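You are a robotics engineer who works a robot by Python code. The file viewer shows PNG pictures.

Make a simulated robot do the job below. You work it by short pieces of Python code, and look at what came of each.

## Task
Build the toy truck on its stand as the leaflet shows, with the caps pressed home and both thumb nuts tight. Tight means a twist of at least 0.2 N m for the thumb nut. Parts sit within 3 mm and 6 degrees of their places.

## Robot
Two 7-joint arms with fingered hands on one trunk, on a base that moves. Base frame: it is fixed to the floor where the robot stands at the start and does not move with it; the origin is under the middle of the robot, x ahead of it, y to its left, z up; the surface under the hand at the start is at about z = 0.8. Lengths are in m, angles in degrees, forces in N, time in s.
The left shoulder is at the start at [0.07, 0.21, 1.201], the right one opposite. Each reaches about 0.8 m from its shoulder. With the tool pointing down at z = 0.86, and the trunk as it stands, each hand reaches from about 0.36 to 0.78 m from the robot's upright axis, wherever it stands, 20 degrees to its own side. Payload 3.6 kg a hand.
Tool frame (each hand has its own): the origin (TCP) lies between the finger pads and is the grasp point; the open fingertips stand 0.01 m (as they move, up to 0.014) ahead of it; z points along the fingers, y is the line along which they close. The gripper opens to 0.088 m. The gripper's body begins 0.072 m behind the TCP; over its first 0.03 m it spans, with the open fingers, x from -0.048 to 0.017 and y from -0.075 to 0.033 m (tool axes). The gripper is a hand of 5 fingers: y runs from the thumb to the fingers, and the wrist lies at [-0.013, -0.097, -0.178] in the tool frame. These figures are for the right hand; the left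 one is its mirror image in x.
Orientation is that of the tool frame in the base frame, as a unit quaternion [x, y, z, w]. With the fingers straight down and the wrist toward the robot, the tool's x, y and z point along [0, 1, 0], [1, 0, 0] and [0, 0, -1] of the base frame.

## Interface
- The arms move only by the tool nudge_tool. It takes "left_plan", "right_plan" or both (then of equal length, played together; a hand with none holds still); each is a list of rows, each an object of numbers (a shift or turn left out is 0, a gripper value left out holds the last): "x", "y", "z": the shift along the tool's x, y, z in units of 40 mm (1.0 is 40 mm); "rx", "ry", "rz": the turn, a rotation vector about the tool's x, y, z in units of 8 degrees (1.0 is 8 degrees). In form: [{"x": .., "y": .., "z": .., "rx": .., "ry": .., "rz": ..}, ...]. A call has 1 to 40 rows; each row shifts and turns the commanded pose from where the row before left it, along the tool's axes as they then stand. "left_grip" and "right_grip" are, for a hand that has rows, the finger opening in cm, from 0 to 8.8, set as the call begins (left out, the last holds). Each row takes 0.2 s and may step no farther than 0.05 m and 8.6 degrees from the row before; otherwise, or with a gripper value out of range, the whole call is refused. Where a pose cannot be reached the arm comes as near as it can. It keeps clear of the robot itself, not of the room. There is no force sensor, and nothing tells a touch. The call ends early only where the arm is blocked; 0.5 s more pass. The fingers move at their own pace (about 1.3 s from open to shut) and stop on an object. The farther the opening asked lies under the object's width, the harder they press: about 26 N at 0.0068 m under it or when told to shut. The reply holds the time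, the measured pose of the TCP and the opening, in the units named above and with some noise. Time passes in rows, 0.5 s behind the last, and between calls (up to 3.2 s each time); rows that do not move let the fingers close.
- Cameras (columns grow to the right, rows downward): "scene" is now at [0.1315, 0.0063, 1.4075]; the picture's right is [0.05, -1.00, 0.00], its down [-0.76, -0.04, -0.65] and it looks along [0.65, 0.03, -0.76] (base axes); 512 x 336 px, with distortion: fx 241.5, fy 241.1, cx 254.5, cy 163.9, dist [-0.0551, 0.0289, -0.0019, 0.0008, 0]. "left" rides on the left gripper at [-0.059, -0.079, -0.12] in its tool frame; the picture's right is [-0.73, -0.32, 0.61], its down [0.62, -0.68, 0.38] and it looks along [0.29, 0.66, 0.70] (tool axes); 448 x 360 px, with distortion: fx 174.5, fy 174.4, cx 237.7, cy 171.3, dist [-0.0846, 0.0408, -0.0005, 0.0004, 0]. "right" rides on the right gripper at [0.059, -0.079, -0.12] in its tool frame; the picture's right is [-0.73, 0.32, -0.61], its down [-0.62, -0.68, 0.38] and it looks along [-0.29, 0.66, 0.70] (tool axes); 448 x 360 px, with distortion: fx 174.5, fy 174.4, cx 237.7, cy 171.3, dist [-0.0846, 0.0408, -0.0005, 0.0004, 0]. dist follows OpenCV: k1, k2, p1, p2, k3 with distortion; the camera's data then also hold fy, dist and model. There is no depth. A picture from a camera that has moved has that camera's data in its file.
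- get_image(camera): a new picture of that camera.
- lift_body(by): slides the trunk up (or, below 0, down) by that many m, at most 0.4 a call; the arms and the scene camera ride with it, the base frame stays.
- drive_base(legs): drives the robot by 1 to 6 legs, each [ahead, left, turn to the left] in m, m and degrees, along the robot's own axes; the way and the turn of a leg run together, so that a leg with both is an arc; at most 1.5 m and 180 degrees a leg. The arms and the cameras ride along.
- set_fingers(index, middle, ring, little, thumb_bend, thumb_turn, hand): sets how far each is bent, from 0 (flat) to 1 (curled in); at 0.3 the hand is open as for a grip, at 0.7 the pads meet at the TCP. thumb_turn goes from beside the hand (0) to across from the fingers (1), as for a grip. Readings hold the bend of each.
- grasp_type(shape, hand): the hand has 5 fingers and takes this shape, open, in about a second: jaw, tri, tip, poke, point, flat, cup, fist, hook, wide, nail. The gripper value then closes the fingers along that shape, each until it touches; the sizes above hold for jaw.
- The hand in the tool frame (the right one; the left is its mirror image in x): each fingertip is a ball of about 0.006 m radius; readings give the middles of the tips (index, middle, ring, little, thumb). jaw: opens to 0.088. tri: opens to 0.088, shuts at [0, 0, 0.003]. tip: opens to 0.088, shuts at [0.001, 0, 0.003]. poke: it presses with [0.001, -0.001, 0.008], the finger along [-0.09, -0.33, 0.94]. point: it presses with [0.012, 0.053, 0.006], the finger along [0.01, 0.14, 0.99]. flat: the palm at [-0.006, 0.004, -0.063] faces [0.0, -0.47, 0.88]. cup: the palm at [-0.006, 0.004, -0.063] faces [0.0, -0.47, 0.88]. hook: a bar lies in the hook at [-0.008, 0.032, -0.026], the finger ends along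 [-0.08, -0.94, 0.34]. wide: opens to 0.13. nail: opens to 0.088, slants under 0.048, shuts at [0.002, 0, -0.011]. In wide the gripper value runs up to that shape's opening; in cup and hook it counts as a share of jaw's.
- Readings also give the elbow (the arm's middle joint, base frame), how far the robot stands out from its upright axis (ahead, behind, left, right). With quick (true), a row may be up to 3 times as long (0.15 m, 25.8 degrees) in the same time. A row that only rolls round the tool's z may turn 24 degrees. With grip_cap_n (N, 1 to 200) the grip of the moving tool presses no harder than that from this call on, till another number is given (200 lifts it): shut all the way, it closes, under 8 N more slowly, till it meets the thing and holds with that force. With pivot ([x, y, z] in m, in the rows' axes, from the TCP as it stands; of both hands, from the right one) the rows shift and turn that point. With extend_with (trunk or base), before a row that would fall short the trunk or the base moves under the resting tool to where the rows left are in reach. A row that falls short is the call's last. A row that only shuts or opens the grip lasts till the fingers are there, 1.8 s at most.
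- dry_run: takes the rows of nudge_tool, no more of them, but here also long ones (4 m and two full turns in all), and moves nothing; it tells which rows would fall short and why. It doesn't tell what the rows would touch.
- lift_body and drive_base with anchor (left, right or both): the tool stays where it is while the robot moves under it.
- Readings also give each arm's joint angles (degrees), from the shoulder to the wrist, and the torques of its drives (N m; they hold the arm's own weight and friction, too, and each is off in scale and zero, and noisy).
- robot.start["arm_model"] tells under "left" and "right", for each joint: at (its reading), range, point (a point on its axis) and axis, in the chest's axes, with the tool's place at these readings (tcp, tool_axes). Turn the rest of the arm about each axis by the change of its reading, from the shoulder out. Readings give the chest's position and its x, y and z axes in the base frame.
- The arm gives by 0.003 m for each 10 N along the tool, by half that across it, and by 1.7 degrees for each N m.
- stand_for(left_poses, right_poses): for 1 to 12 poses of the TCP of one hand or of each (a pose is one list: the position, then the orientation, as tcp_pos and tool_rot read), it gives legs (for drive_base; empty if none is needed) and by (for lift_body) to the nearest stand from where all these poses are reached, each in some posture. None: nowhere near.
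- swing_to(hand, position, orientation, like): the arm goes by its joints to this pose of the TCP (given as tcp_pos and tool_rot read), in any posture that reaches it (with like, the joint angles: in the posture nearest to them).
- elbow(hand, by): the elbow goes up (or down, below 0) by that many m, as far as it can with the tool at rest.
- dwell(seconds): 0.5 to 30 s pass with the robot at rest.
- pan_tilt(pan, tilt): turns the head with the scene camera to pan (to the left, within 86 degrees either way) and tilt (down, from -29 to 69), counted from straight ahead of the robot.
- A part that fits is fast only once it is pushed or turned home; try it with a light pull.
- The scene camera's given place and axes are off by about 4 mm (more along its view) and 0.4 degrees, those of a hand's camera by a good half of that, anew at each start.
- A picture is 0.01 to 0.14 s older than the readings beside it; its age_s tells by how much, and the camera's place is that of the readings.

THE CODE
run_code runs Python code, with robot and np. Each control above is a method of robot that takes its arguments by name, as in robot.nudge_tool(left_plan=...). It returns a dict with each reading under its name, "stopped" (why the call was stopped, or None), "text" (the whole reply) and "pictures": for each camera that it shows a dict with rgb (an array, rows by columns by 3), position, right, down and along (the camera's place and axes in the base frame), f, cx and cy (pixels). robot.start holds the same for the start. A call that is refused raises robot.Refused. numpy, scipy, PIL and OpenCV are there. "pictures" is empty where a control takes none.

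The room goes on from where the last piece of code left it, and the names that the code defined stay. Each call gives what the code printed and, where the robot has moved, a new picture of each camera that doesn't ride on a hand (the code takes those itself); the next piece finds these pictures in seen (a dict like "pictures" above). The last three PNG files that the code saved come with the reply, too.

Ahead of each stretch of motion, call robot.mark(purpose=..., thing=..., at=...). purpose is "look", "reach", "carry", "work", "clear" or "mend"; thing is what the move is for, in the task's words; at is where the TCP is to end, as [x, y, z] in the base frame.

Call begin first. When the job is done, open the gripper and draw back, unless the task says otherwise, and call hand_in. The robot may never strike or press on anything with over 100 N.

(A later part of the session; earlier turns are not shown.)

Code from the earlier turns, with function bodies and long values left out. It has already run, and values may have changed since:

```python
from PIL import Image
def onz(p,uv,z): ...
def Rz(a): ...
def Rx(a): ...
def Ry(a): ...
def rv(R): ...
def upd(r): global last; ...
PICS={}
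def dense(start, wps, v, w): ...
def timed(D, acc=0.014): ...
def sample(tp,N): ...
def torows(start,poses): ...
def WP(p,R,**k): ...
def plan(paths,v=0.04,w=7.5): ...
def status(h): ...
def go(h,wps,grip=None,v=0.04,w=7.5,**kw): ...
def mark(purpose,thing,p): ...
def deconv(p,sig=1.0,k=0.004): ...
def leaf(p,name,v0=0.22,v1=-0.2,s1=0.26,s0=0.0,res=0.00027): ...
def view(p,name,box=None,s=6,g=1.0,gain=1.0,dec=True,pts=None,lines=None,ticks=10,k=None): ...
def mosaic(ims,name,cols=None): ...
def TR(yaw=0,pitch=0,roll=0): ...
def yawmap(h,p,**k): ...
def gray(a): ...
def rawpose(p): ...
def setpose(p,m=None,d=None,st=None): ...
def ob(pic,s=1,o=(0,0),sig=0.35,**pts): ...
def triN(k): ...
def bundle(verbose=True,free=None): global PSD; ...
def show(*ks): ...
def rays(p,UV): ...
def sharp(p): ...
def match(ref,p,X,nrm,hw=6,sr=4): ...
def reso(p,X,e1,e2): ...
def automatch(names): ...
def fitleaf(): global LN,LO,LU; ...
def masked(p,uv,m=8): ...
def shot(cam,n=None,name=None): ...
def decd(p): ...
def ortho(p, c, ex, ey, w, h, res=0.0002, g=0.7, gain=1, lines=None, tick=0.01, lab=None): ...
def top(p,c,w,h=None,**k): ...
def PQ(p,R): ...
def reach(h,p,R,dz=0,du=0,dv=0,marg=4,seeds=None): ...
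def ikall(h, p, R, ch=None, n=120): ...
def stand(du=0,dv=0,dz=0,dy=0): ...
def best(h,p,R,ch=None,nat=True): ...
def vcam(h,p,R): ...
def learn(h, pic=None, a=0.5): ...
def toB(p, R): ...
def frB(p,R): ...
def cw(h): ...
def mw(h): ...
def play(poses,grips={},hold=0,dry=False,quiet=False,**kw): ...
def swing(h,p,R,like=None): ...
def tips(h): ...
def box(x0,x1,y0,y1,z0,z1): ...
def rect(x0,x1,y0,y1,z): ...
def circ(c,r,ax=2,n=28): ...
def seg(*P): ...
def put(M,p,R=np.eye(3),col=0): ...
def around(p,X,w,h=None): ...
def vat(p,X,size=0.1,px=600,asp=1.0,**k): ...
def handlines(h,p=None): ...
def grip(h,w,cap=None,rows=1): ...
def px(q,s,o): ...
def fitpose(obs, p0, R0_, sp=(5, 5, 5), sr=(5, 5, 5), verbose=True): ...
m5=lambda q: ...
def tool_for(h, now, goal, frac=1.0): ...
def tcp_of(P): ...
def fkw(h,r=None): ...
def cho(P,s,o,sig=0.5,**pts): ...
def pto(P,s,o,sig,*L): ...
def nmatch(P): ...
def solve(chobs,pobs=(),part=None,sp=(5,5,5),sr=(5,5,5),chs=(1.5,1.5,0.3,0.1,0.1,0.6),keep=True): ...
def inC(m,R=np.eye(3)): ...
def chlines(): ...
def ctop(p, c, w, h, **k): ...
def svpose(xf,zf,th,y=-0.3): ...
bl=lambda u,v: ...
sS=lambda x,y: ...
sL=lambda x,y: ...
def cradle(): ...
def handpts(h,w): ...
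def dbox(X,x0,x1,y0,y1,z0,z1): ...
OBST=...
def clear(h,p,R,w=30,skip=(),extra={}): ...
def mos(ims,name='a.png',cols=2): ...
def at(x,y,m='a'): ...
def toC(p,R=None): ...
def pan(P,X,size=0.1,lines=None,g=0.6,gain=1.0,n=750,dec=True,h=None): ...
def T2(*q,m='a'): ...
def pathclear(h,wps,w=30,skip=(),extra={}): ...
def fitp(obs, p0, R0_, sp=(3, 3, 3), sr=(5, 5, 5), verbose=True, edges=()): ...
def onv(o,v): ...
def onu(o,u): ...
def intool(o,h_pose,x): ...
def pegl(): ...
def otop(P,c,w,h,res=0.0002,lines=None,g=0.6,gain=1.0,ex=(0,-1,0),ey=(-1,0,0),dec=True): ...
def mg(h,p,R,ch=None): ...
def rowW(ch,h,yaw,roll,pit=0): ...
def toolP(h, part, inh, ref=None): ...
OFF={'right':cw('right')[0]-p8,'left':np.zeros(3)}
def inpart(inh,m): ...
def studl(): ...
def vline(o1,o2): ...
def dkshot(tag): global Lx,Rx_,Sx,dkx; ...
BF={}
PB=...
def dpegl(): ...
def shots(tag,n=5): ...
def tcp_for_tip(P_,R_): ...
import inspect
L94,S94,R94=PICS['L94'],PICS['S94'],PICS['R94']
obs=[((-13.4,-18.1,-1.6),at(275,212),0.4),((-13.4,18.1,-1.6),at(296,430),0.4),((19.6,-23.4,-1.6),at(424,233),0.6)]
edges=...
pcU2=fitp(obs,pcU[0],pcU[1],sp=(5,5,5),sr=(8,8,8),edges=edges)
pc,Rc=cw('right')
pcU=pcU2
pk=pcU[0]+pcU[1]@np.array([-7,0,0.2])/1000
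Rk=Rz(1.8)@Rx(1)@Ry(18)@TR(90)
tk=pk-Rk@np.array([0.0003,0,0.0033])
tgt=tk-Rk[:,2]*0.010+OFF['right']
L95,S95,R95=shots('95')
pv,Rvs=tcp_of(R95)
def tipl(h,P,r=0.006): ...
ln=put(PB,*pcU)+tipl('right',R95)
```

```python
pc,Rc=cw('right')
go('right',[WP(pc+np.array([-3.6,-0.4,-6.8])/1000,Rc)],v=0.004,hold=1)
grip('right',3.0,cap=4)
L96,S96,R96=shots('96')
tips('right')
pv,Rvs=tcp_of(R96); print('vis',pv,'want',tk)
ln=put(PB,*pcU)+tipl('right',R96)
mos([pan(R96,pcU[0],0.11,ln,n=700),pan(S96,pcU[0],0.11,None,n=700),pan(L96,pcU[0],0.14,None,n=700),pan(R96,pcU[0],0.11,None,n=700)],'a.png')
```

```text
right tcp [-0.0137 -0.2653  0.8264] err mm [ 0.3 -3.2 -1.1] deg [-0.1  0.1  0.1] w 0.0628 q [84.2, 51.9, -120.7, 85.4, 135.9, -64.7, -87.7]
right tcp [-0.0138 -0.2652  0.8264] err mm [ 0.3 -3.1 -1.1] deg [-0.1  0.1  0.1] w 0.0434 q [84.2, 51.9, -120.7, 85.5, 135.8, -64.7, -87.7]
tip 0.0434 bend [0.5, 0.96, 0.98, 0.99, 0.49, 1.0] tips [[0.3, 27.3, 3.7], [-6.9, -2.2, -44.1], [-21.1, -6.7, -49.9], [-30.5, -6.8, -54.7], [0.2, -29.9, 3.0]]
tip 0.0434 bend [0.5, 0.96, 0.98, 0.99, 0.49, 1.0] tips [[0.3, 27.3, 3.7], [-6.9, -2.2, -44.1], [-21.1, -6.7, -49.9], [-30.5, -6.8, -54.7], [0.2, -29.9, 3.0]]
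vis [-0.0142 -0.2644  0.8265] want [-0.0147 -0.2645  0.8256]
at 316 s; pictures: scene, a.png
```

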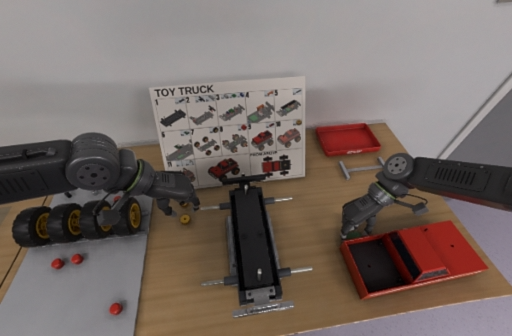

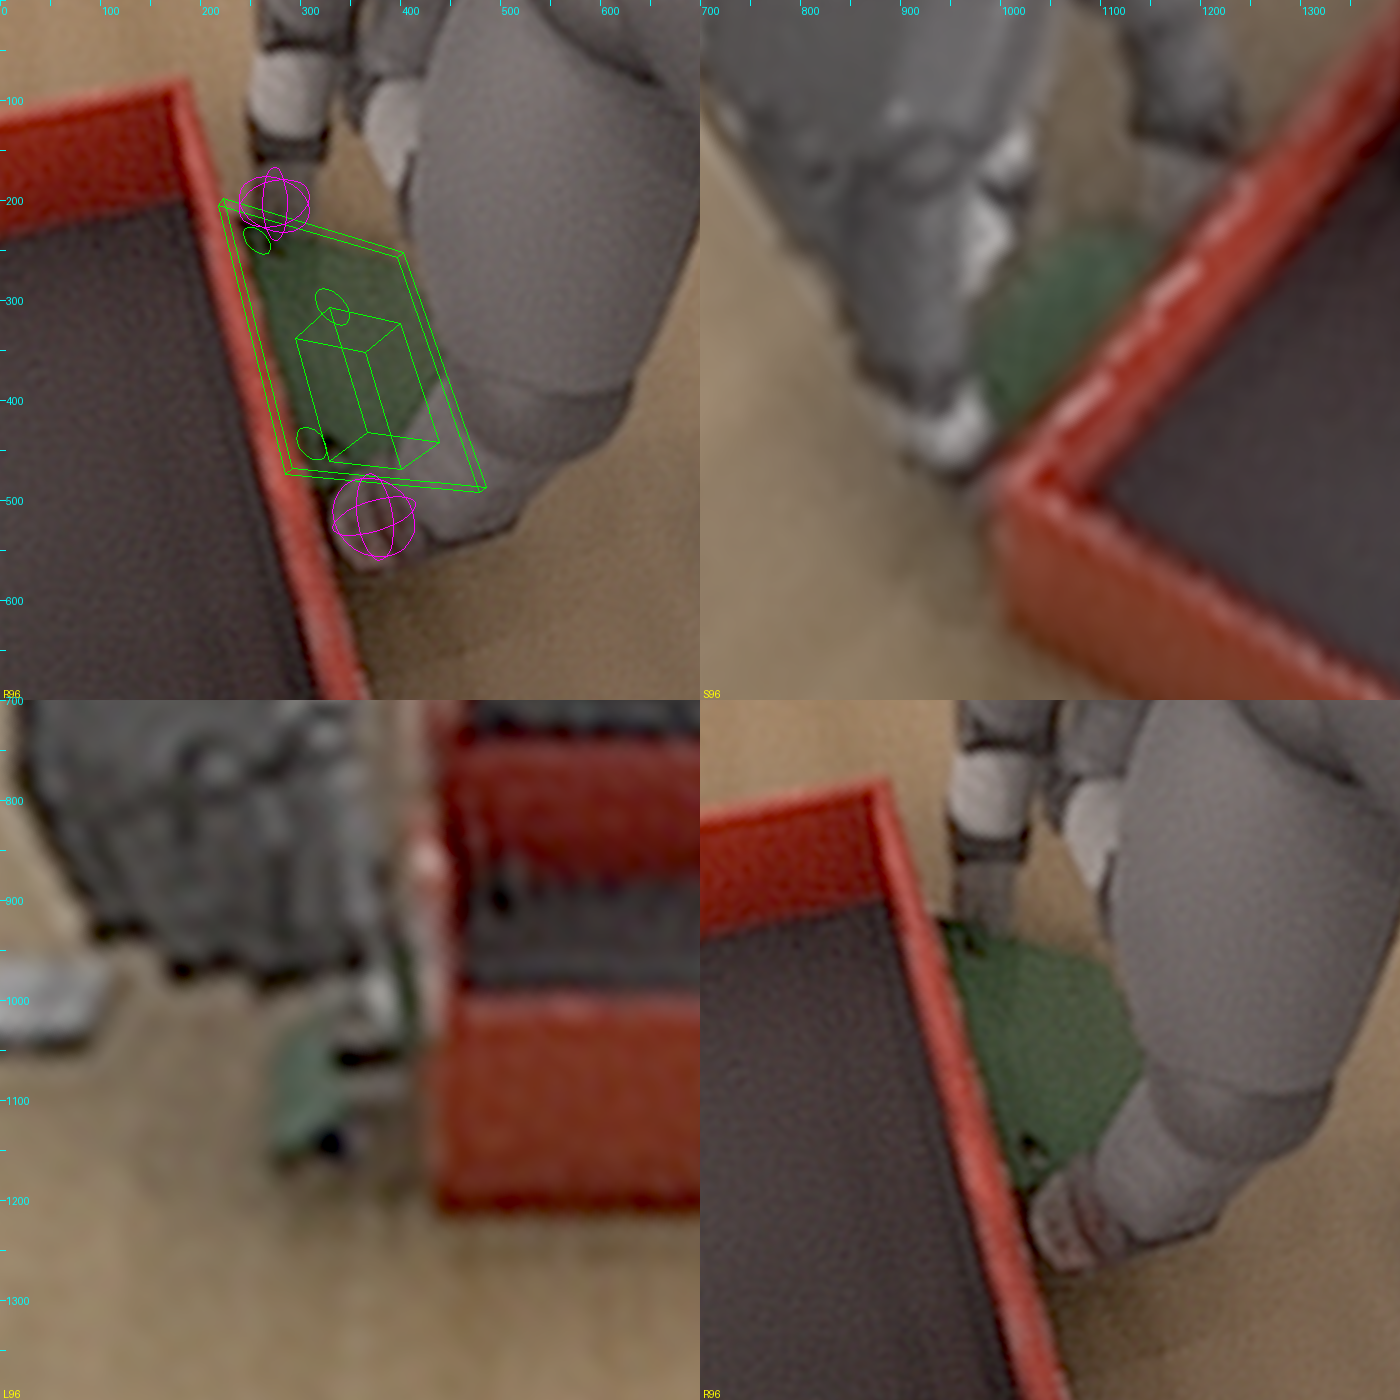

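```python
pc,Rc=cw('right')
p0=np.array([-15.2,823.2])
def arcpt(th,E=(5.5,801.5),L=27.2): return np.array([E[0]-L*np.cos(np.radians(th)),E[1]+L*np.sin(np.radians(th))])
PC0=pc.copy()
def armp(q,dv=0): return PC0+np.array([q[0]-p0[0],dv,q[1]-p0[1]+0.8])/1000
mark('mend','circuit board',armp(arcpt(100))-OFF['right'])
go('right',[WP(armp(arcpt(t)),Rc) for t in (60,75,90,100)],v=0.004,hold=1)
L97,S97,R97=shots('97')
tips('right')
pv,Rvs=tcp_of(R97); print('vis',pv)
ln=tipl('right',R97)
c=np.array([0.005,-0.265,0.82])
mos([pan(R97,c,0.11,ln,n=700),pan(S97,c,0.11,None,n=700),pan(L97,c,0.14,None,n=700),pan(R97,c,0.11,None,n=700)],'a.png')
```

```text
right tcp [ 0.0121 -0.267   0.8325] err mm [ 0.8 -4.8 -0.9] deg [0.  0.1 0.1] w 0.0306 q [83.5, 48.0, -119.2, 79.0, 137.8, -67.5, -88.9]
tip 0.0306 bend [0.56, 0.93, 0.95, 0.96, 0.56, 1.0] tips [[0.1, 19.6, 3.7], [-7.1, -2.9, -40.5], [-20.8, -5.6, -45.3], [-31.3, -7.5, -52.3], [-0.3, -20.8, 1.6]]
vis [ 0.0112 -0.265   0.8326]
at 318 s; pictures: scene, a.png
```

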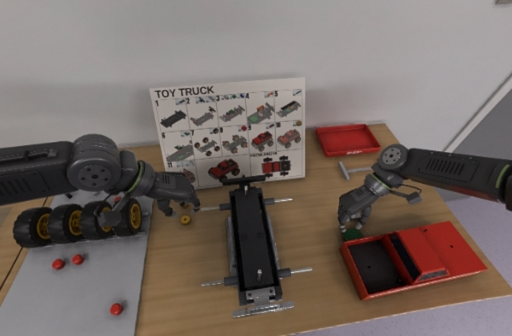

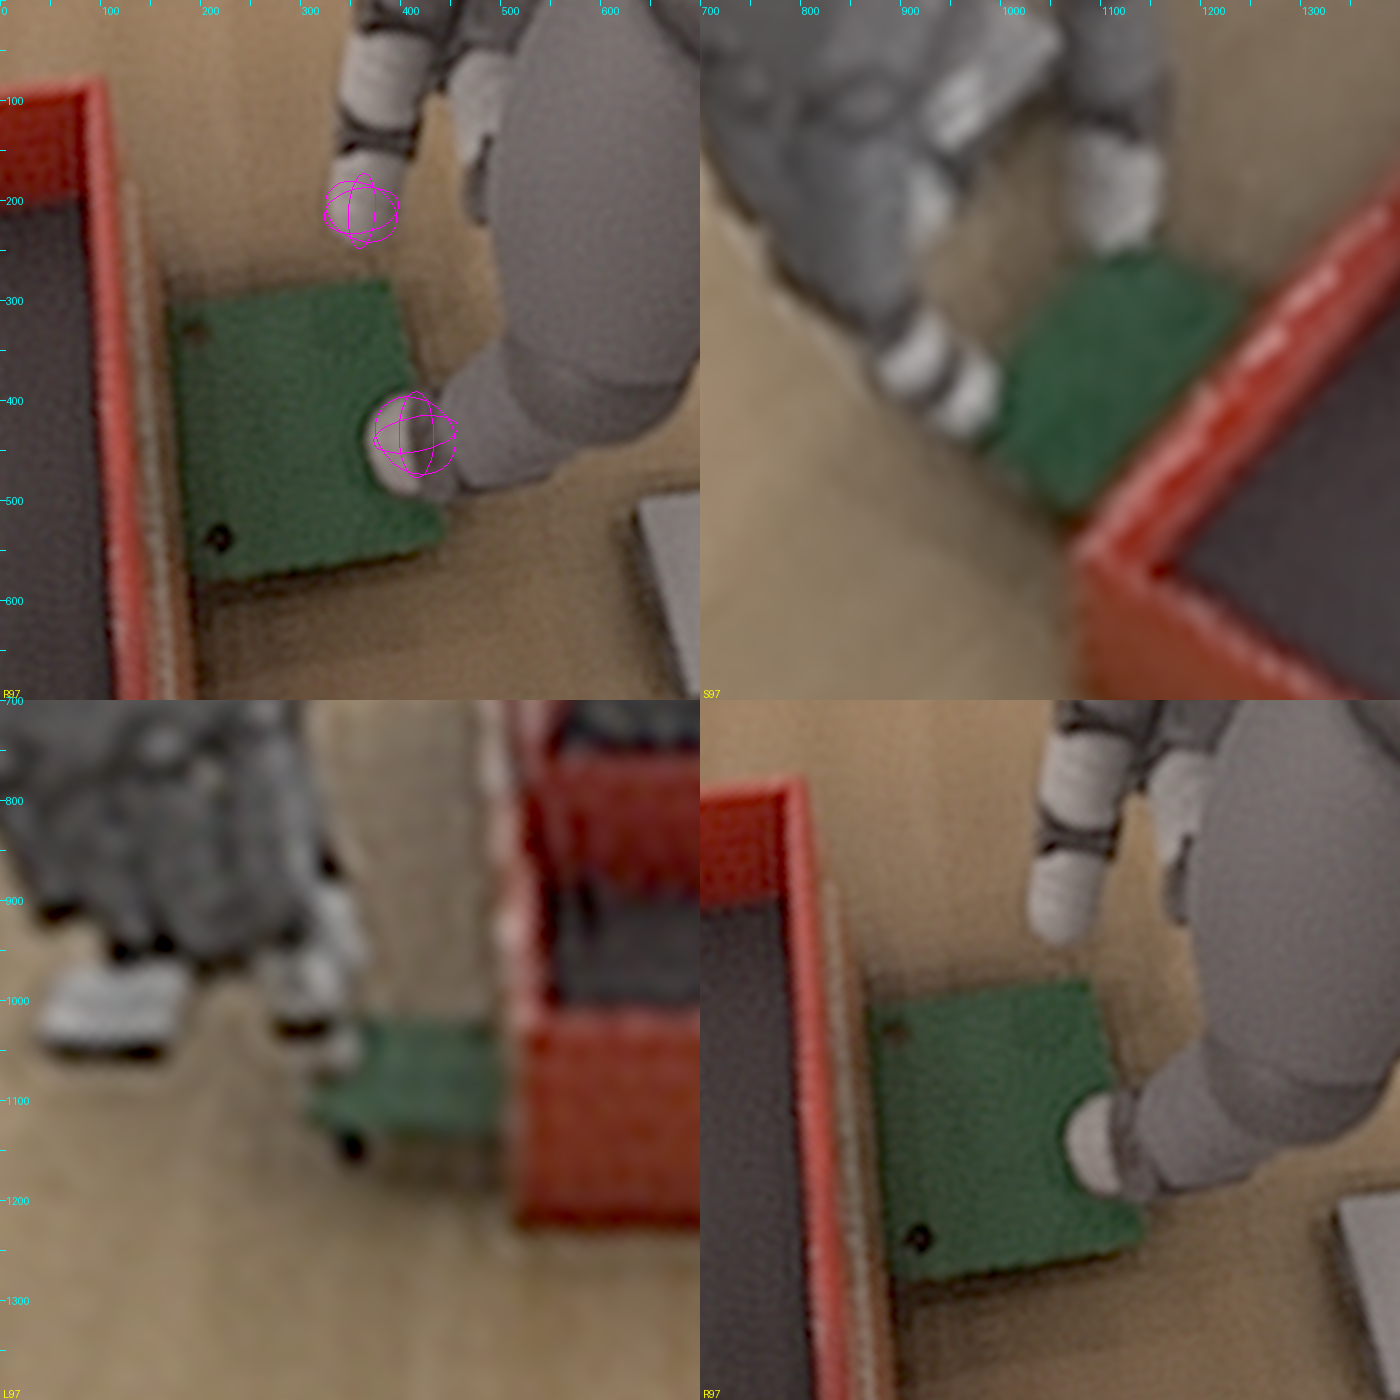

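```python
obs=[((19.6,-23.4,-1.6),at(387,280),0.5),((19.6,23.4,-1.2),at(446,541),0.5),((-19.6,-23.4,-1.6),at(168,299),0.6),((-19.6,23.4,-1.2),at(197,584),0.6),
((19.6,-23.4,-1.6),at(975,440),0.8),((19.6,23.4,-1.6),at(1140,243),0.8),((-19.6,-23.4,-1.6),at(1075,525),1.0),
((19.6,-23.4,-1.6),at(305,1118),0.8),((-19.6,-23.4,-1.6),at(500,1135),0.8),((-19.6,23.4,-1.6),at(495,1022),0.8)]
pcF=fitp(obs,np.array([-0.004,-0.265,0.8103]),Rx(180),sp=(8,8,3),sr=(5,5,10))
print(pcF[0],np.round(pcF[1],3))
for c in [(-19.6,-23.4,0),(-19.6,23.4,0),(19.6,-23.4,0),(19.6,23.4,0),(14.1,-7.8,9.3),(14.1,15,9.3),(-1.7,15,9.3),(9.5,-16.7,10)]:
    print(c,np.round((pcF[0]+pcF[1]@np.array(c)/1000)*1000,1))
print('holes',[np.round(pcF[1].T@(onz(*at(*q),pcF[0][2]+0.0016)-pcF[0])*1000,1) for q in ((196,330),(219,538))])
ln=put(PB,*pcF)
c=np.array([0.02,-0.28,0.81])
mos([otop(R97,c,0.14,0.14,lines=ln),otop(S97,c,0.14,0.14,lines=ln),pan(L97,c,0.14,ln,n=700),otop(R94,c,0.14,0.14,lines=ln)],'b.png')
```

```text
d [-0.2 -6.2 -1.2  4.9  3.7  2.9] sd [0.3 0.4 0.8 1.6 1.8 0.6] res [ 1.3  0.6 -0.2  0.4 -2.1  0.5 -0.3 -1.7 -2.  -3.  -2.2 -2.   2.7  3.1  0.1  1.4 -1.1 -0.9 -0.1  0.8]
[-0.0042 -0.2712  0.8091] [[ 0.997  0.048 -0.067]
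 [ 0.054 -0.995  0.084]
 [-0.062 -0.087 -0.994]]
(-19.6, -23.4, 0) [ -24.8 -249.   812.4]
(-19.6, 23.4, 0) [ -22.6 -295.6  808.3]
(19.6, -23.4, 0) [  14.2 -246.9  809.9]
(19.6, 23.4, 0) [  16.5 -293.4  805.9]
(14.1, -7.8, 9.3) [   8.9 -261.9  799.7]
(14.1, 15, 9.3) [  10.  -284.6  797.7]
(-1.7, 15, 9.3) [  -5.8 -285.5  798.7]
(9.5, -16.7, 10) [   3.8 -253.2  800.1]
holes [array([-14.6, -19.3,   1. ]), array([-15. ,  17.9,  -2.2])]
at 318 s; pictures: b.png
```

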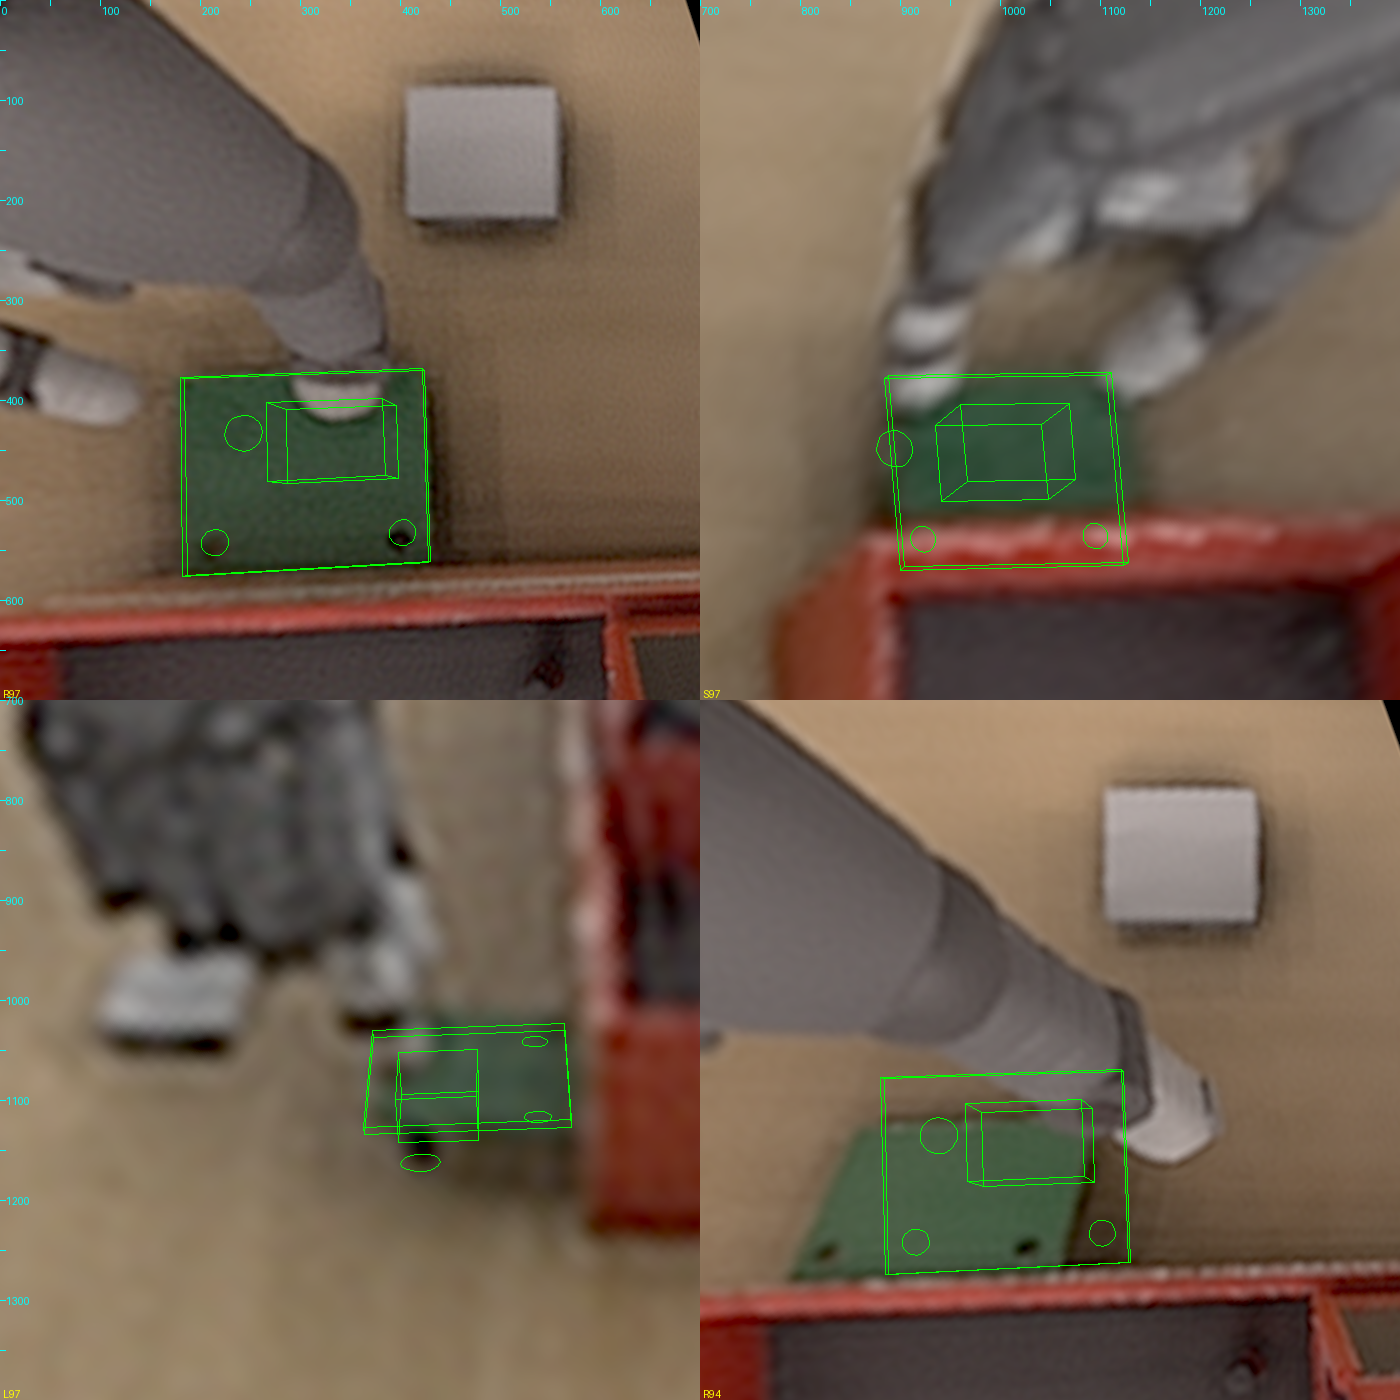

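```python
pv,Rvs=tcp_of(R97); pc,Rc=cw('right')
print('OFF',np.round((pc-pv)*1000,1))
OFF['right']=np.array([0.6,3.0,0.3])/1000
pcF=(np.array([-0.0042,-0.2708,0.8100]),Rz(3)@Rx(180))
Rk=Rz(3)@Ry(18)@TR(90)
pk=pcF[0]+pcF[1]@np.array([-8,0,0])/1000; pk[2]=0.8075
tk=pk-Rk@np.array([0.0,0,0.0035])
mark('mend','circuit board',tk)
upd(robot.grasp_type(shape='nail',hand='right')); tips('right'); status('right')
go('right',[WP(tk+[0.002,0,0.017]+OFF['right'],Rk),WP(tk+[0,0,0.002]+OFF['right'],Rk)],grip=6.0,v=0.007,hold=2,grip_cap_n=10)
tips('right')
L98,S98,R98=shots('98')
pv,Rvs=tcp_of(R98); print('vis',pv,'want',tk)
ln=put(PB,*pcF)+tipl('right',R98)
c=pcF[0]
mos([pan(R98,c,0.11,ln,n=700),pan(S98,c,0.11,ln,n=700),pan(L98,c,0.14,ln,n=700),pan(R98,c,0.11,None,n=700)],'a.png')
```

```text
OFF [0.2 2.9 0.7]
nail 0.0771 bend [0.33, 0.93, 0.95, 0.96, 0.34, 0.98] tips [[0.2, 47.5, 2.1], [-7.1, -2.9, -40.5], [-20.8, -5.6, -45.3], [-31.3, -7.5, -52.3], [-0.1, -47.7, 1.6]]
right tcp [ 0.0121 -0.2671  0.8326] err mm [ 0.7 -5.  -0.8] deg [-0.1  0.1  0.1] w 0.0771 q [83.5, 48.0, -119.2, 79.1, 137.8, -67.5, -88.9]
right tcp [-0.0115 -0.2717  0.8131] err mm [-1.  -3.6 -0. ] deg [ 0.1 -0.   0.3] w 0.06 q [81.5, 50.1, -119.7, 81.7, 134.9, -65.3, -89.9]
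nail 0.06 bend [0.45, 0.93, 0.95, 0.96, 0.38, 1.0] tips [[-0.8, 35.6, -3.1], [-6.2, -3.5, -38.3], [-20.8, -5.6, -45.3], [-30.9, -6.9, -51.2], [-0.6, -36.6, -5.3]]
vis [-0.0116 -0.2716  0.813 ] want [-0.0111 -0.2712  0.8108]
at 321 s; pictures: scene, a.png
```

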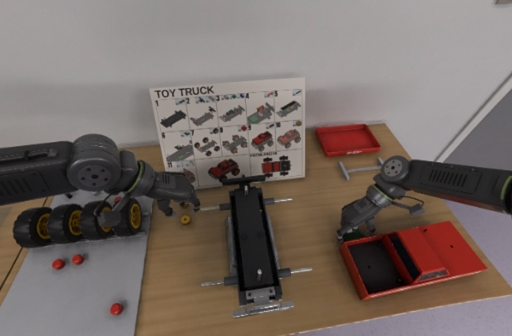

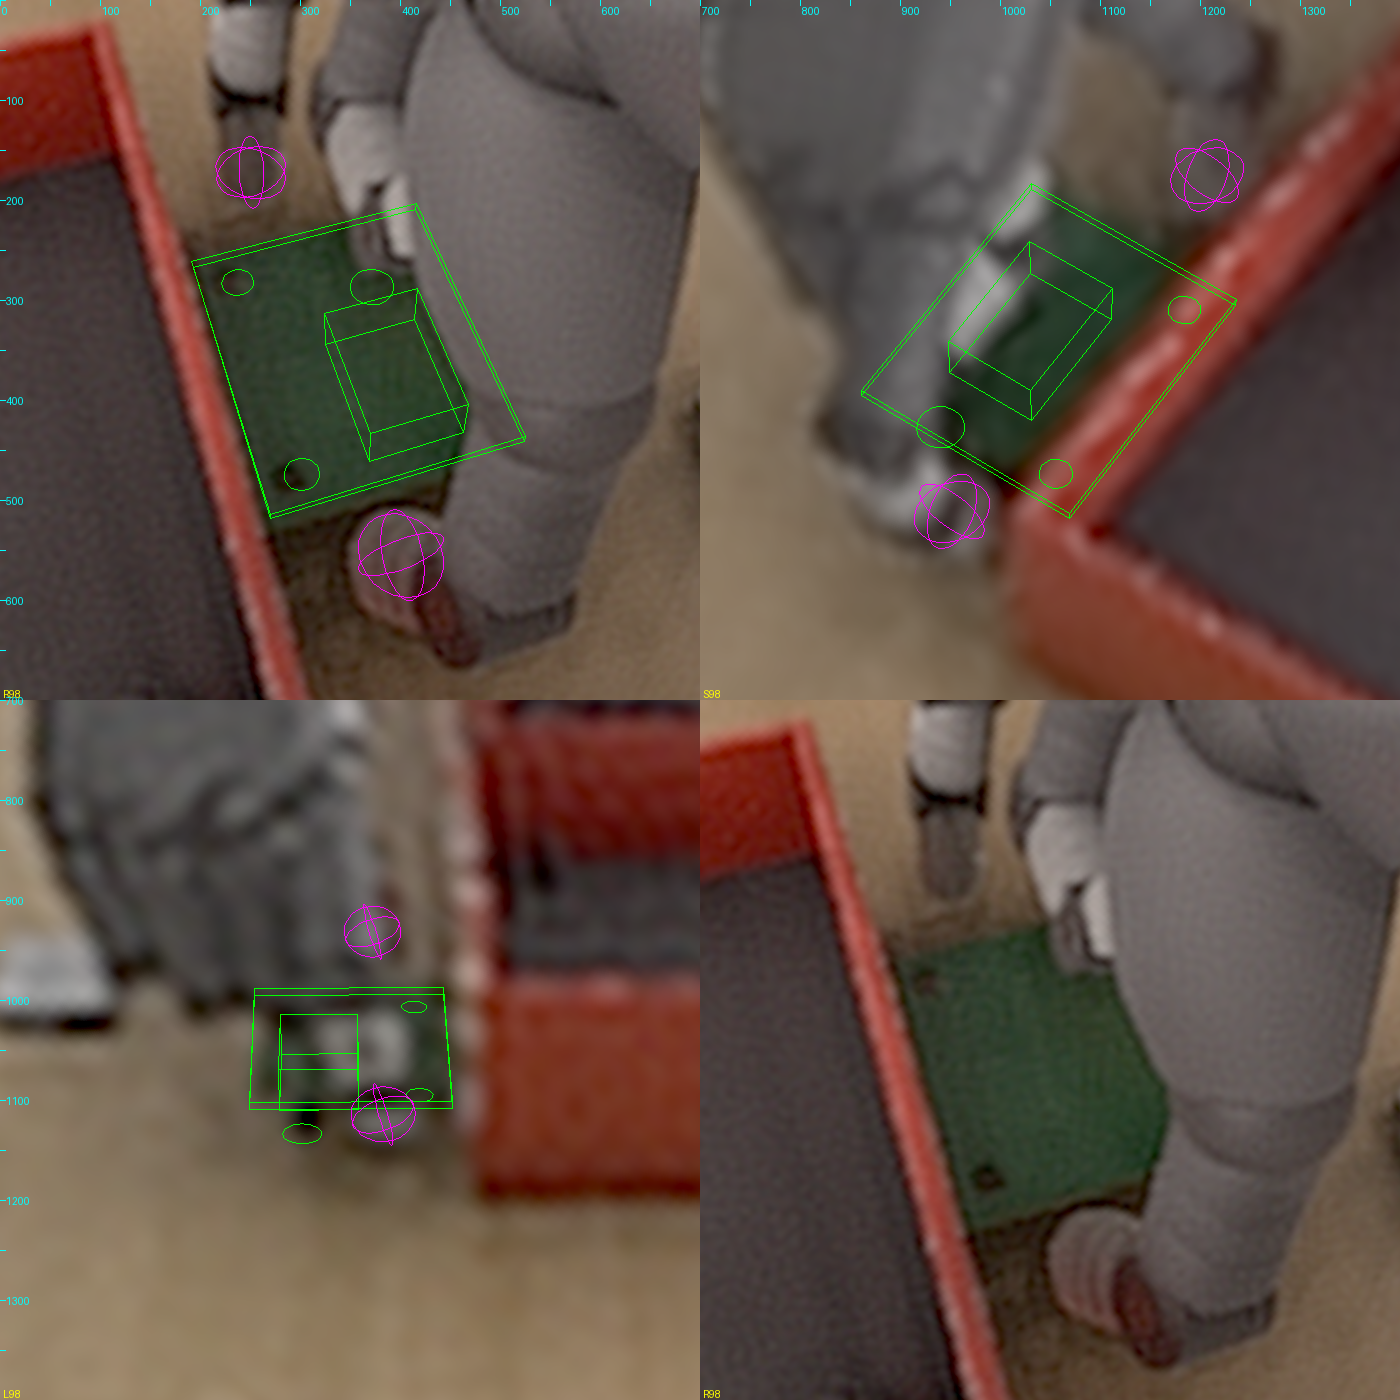

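```python
Rk=Rz(3)@Rx(2)@Ry(18)@TR(90)
tk=np.array([-0.0157,-0.2712,0.8012])
OFF['right']=cw('right')[0]-tcp_of(R98)[0]; print(OFF['right'])
go('right',[WP(tk+OFF['right'],Rk)],grip=5.4,v=0.004,hold=2)
tips('right')
L99,S99,R99=shots('99')
pv,Rvs=tcp_of(R99); print('vis',pv,'want',tk)
def tipw(h,P):
    p,R=tcp_of(P); T=np.array(P['read'][h+'_fingertips']); return np.array([p+R@T[i] for i in (0,4)])
print(np.round(tipw('right',R99)*1000,1))
ln=put(PB,*pcF)+tipl('right',R99)
c=pcF[0]
mos([pan(R99,c,0.11,ln,n=700),pan(S99,c,0.11,None,n=700),pan(L99,c,0.14,None,n=700),pan(R99,c,0.11,None,n=700)],'a.png')
```

```text
[0.0011 0.0034 0.0001]
right tcp [-0.0134 -0.2711  0.8009] err mm [ 1.2 -3.3 -0.4] deg [ 0.1 -0.2  0.2] w 0.0545 q [78.7, 50.0, -118.4, 79.7, 136.4, -65.5, -93.2]
nail 0.0545 bend [0.49, 0.93, 0.95, 0.97, 0.38, 1.0] tips [[0.0, 33.8, -6.8], [-7.6, -2.3, -40.3], [-20.5, -6.8, -46.2], [-31.1, -6.4, -53.3], [0.5, -34.3, -8.3]]
vis [-0.0143 -0.2706  0.8014] want [-0.0157 -0.2712  0.8012]
[[ -14.2 -237.   809.2]
 [ -10.3 -305.   808.2]]
at 323 s; pictures: scene, a.png
```

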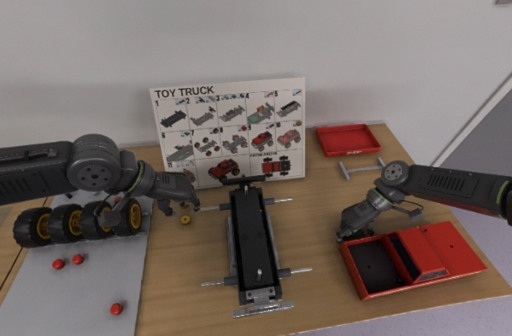

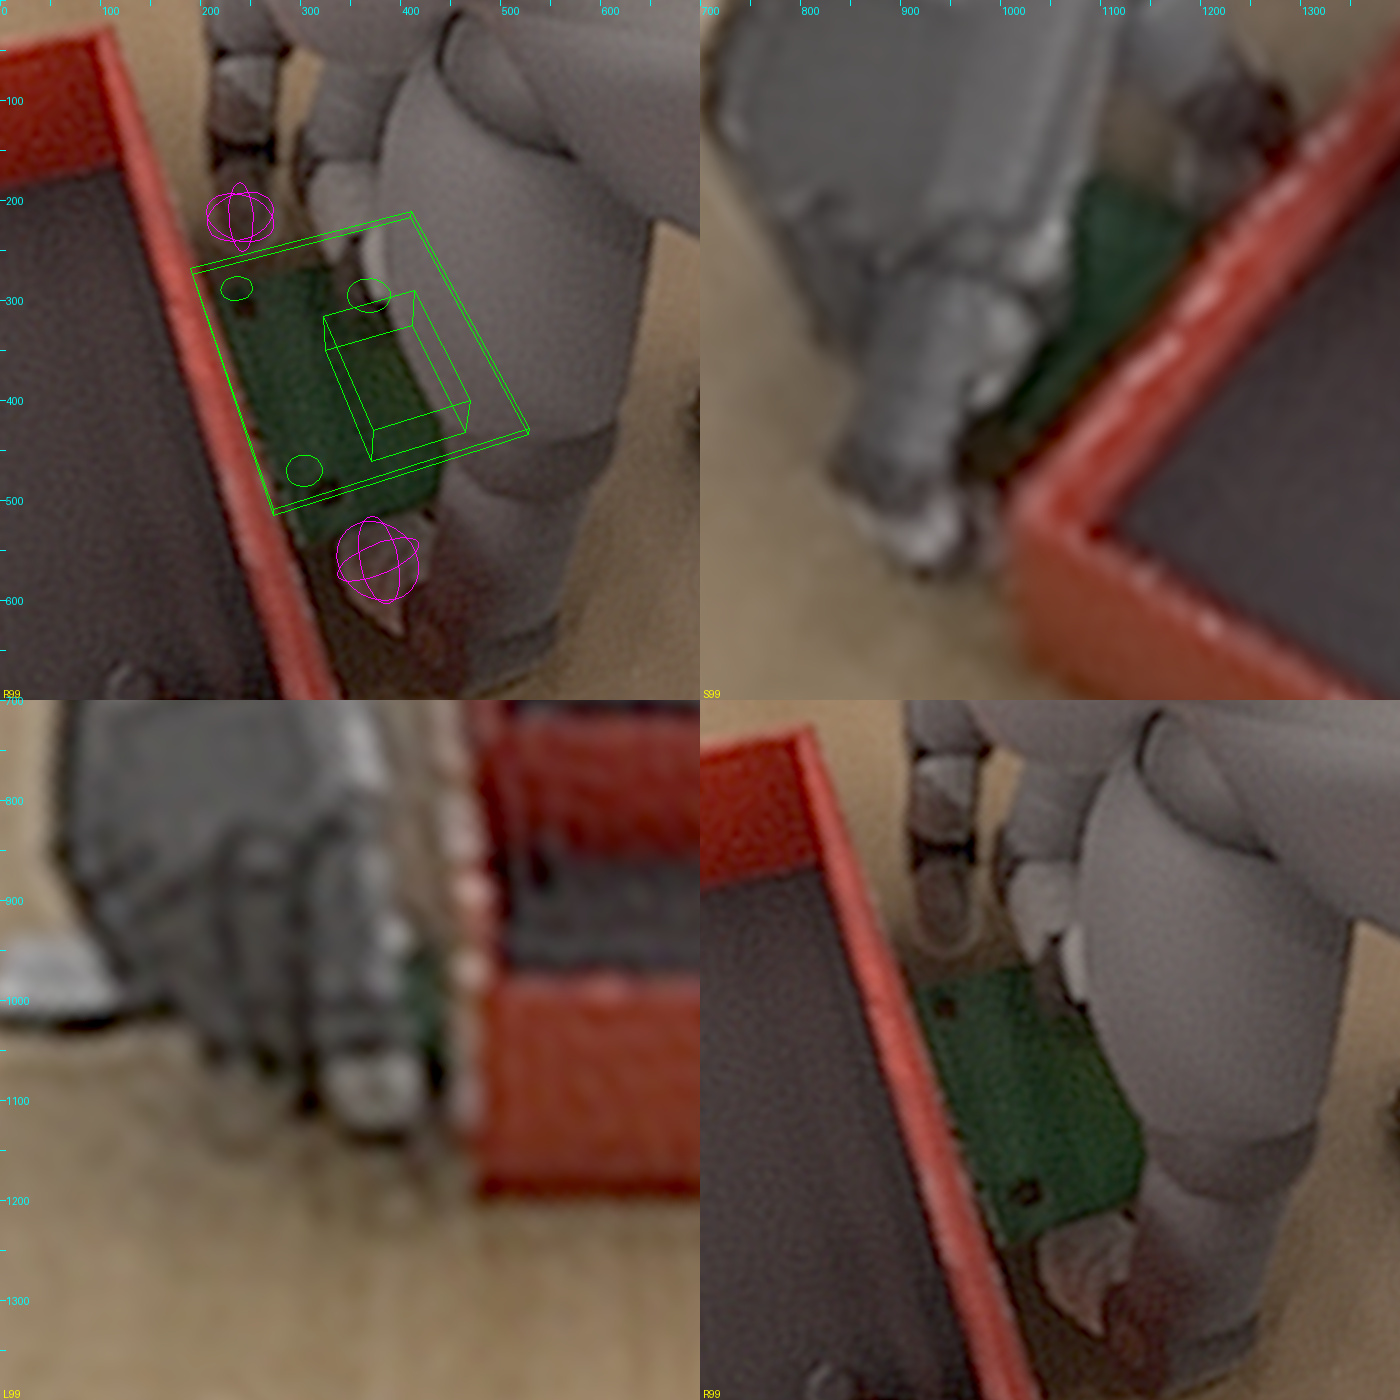

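```python
pv,Rvs=tcp_of(R99)
def toolpts(P,pts,col=2,r=0.007):
    p,R=tcp_of(P); o=[]
    for q in pts:
        c=p+R@np.array(q)/1000; a=np.linspace(0,2*np.pi,25)
        for ax in (0,1): o.append((c+r*(np.cos(a)[:,None]*R[:,(ax+1)%3]+np.sin(a)[:,None]*R[:,(ax+2)%3]),col))
    return o
ln=toolpts(R99,[(-8,21,-24),(-22,20,-30)])
c=pv+Rvs@np.array([-0.008,0.015,-0.02])
mos([pan(R99,c,0.08,ln,n=700,g=0.45),pan(S99,c,0.10,ln,n=700,g=0.45),pan(L99,c,0.12,ln,n=700,g=0.45),pan(R98,c+[0,0,0.01],0.08,toolpts(R98,[(-8,21,-24),(-22,20,-30)]),n=700,g=0.45)],'b.png')
```

```text
at 323 s; pictures: b.png
```

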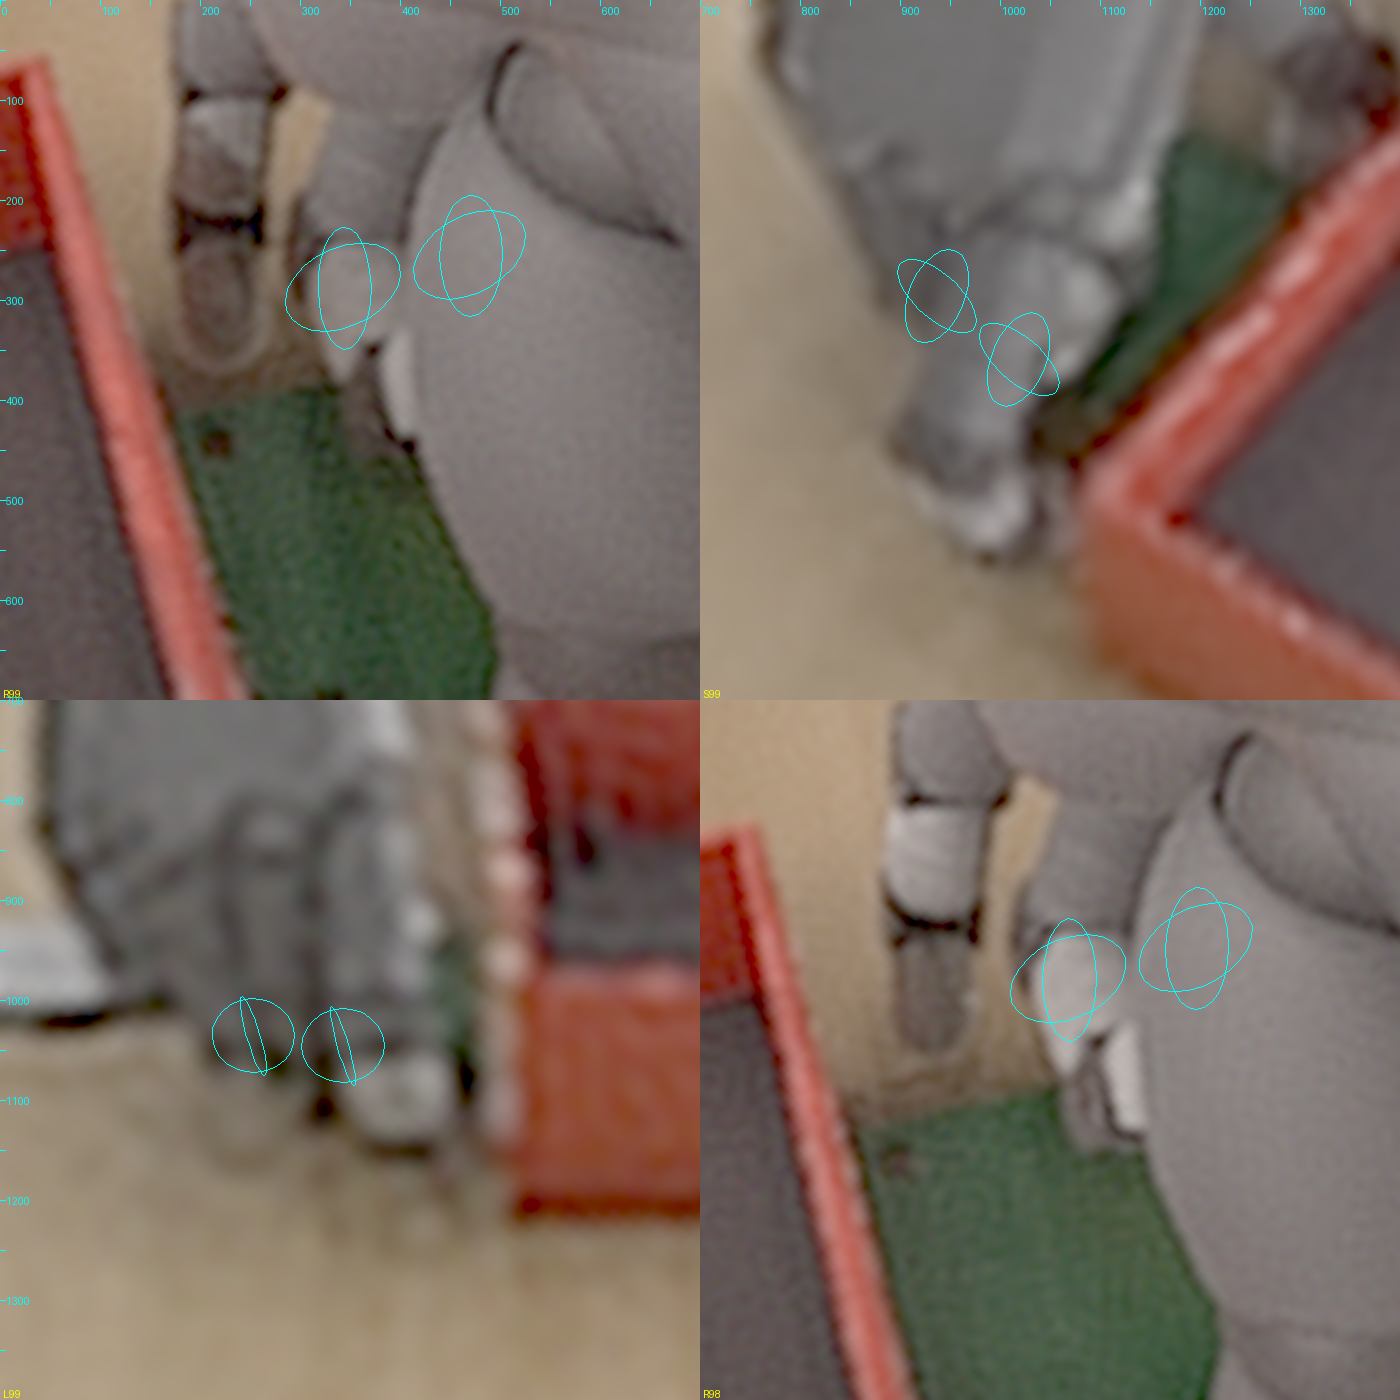

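```python
OFF['right']=cw('right')[0]-tcp_of(R99)[0]; print(OFF['right'])
Rk=Rz(3)@Rx(1.5)@Ry(10)@TR(90)
tm=np.array([0.0002,0,-0.0076])
tk=np.array([-0.0128,-0.2742,0.8066])-Rk@tm
go('right',[WP(tk+OFF['right'],Rk)],v=0.003,w=3,hold=0)
grip('right',3.2,cap=5)
L100,S100,R100=shots('100')
tips('right')
pv,Rvs=tcp_of(R100); print('vis',pv,'want',tk)
print(np.round(tipw('right',R100)*1000,1))
ln=put(PB,*pcF)+tipl('right',R100)
c=pcF[0]
mos([pan(R100,c,0.11,ln,n=700),pan(S100,c,0.11,None,n=700),pan(L100,c,0.14,None,n=700),pan(R100,c,0.11,None,n=700)],'a.png')
```

```text
[-0.0002  0.0028 -0.0002]
right tcp [-0.0144 -0.2734  0.8006] err mm [-0.3 -2.1  1.7] deg [-0.3 -0.2  0.2] w 0.0545 q [78.8, 54.9, -117.3, 86.2, 132.6, -58.3, -95.2]
right tcp [-0.014  -0.2751  0.7982] err mm [ 0.2 -3.9 -0.7] deg [ 0.3 -0.1  0.2] w 0.0294 q [78.5, 54.9, -117.3, 85.8, 132.9, -58.4, -95.6]
nail 0.0294 bend [0.7, 0.95, 0.97, 0.98, 0.48, 1.0] tips [[1.0, 18.5, -11.7], [-7.3, -2.5, -42.3], [-20.3, -5.3, -48.6], [-30.5, -6.0, -54.2], [0.7, -21.1, -12.6]]
nail 0.0294 bend [0.7, 0.95, 0.97, 0.98, 0.48, 1.0] tips [[1.0, 18.5, -11.7], [-7.3, -2.5, -42.3], [-20.3, -5.3, -48.6], [-30.5, -6.0, -54.2], [0.7, -21.1, -12.6]]
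vis [-0.0144 -0.2747  0.7988] want [-0.0139 -0.2741  0.7991]
[[ -14.4 -256.5  810.9]
 [ -11.7 -296.   810.7]]
at 326 s; pictures: scene, a.png
```

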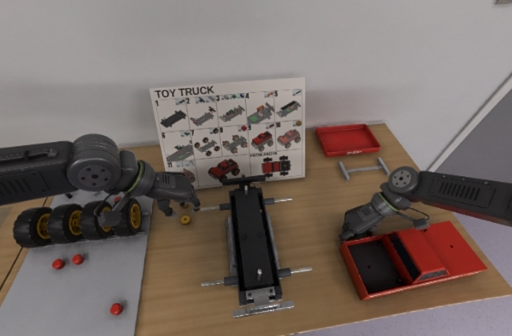

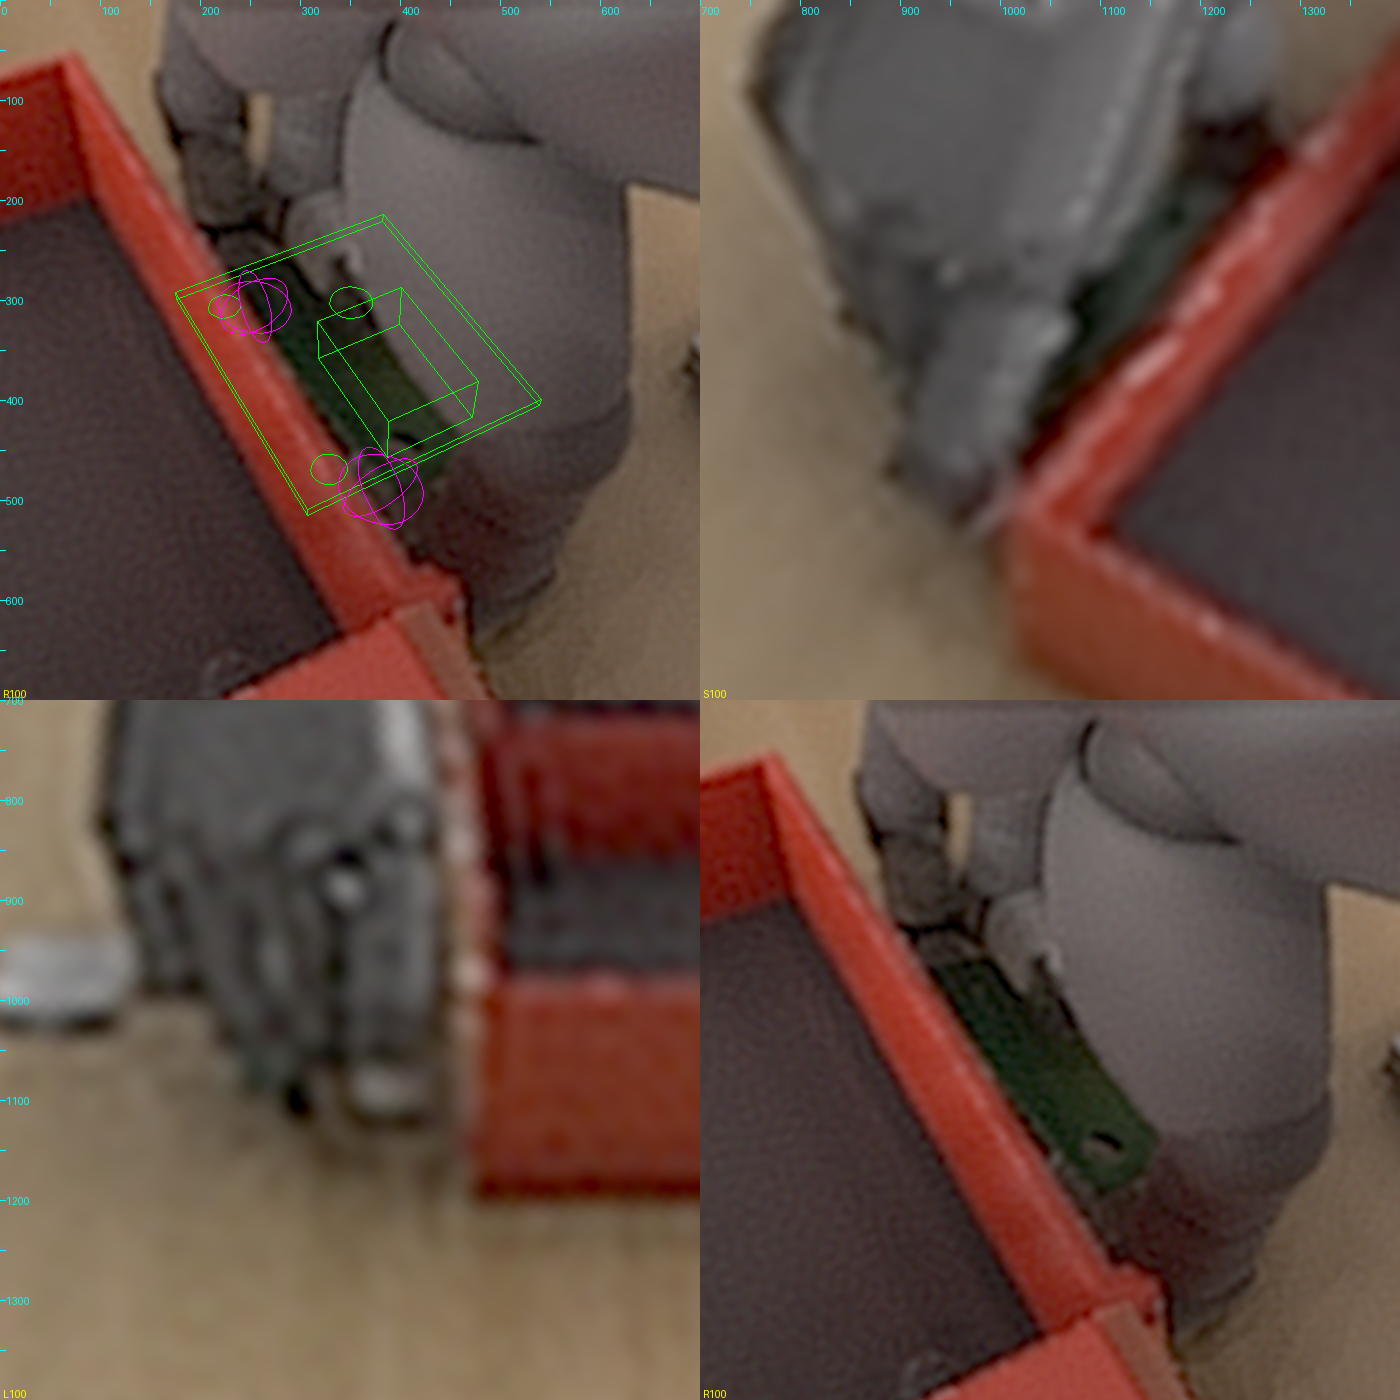

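```python
pc,Rc=cw('right'); PC0=pc.copy(); p0=np.array([-13.0,810.8])
def forkpt(th,d=24.0,piv=10.0):
    t=np.radians(th)
    if th<=59: return np.array([piv-d*np.cos(t)+3.3*np.sin(t),801+d*np.sin(t)+3.3*np.cos(t)])
    return np.array([piv+10.8-(d+5.5)*np.cos(t)-6*np.sin(t),801+(d+5.5)*np.sin(t)-6*np.cos(t)])
def armp(q,dv=0): return PC0+np.array([q[0]-p0[0],dv,q[1]-p0[1]+0.5])/1000
print([np.round(forkpt(t),1) for t in (22,30,45,59,65)])
mark('mend','circuit board',armp(forkpt(65),20)-OFF['right'])
go('right',[WP(armp(forkpt(22),6),Rc),WP(armp(forkpt(32),19),Rc),WP(armp(forkpt(47),20),Rc),WP(armp(forkpt(65),20),Rc)],v=0.004,hold=0)
L101,S101,R101=shots('101')
tips('right')
print(np.round(tipw('right',R101)*1000,1))
ln=tipl('right',R101)
c=np.array([0.008,-0.255,0.82])
mos([pan(R101,c,0.11,ln,n=700),pan(S101,c,0.11,None,n=700),pan(L101,c,0.14,None,n=700),pan(R101,c,0.11,None,n=700,g=0.45)],'a.png')
```

```text
[array([-11. , 813.1]), array([ -9.1, 815.9]), array([ -4.6, 820.3]), array([  0.5, 823.3]), array([  2.9, 825.2])]
right tcp [ 0.0013 -0.2553  0.8136] err mm [-0.5 -4.  -0.2] deg [ 0.3 -0.1  0.2] w 0.0331 q [79.9, 52.7, -115.9, 86.7, 132.3, -58.6, -91.4]
nail 0.0331 bend [0.65, 0.93, 0.95, 0.96, 0.45, 1.0] tips [[0.0, 22.2, -10.8], [-7.4, -3.2, -40.3], [-21.5, -5.8, -46.0], [-30.4, -7.7, -52.2], [0.8, -23.5, -11.9]]
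[[   2.2 -232.5  825.2]
 [   4.2 -278.2  825.1]]
at 328 s; pictures: scene, a.png
```

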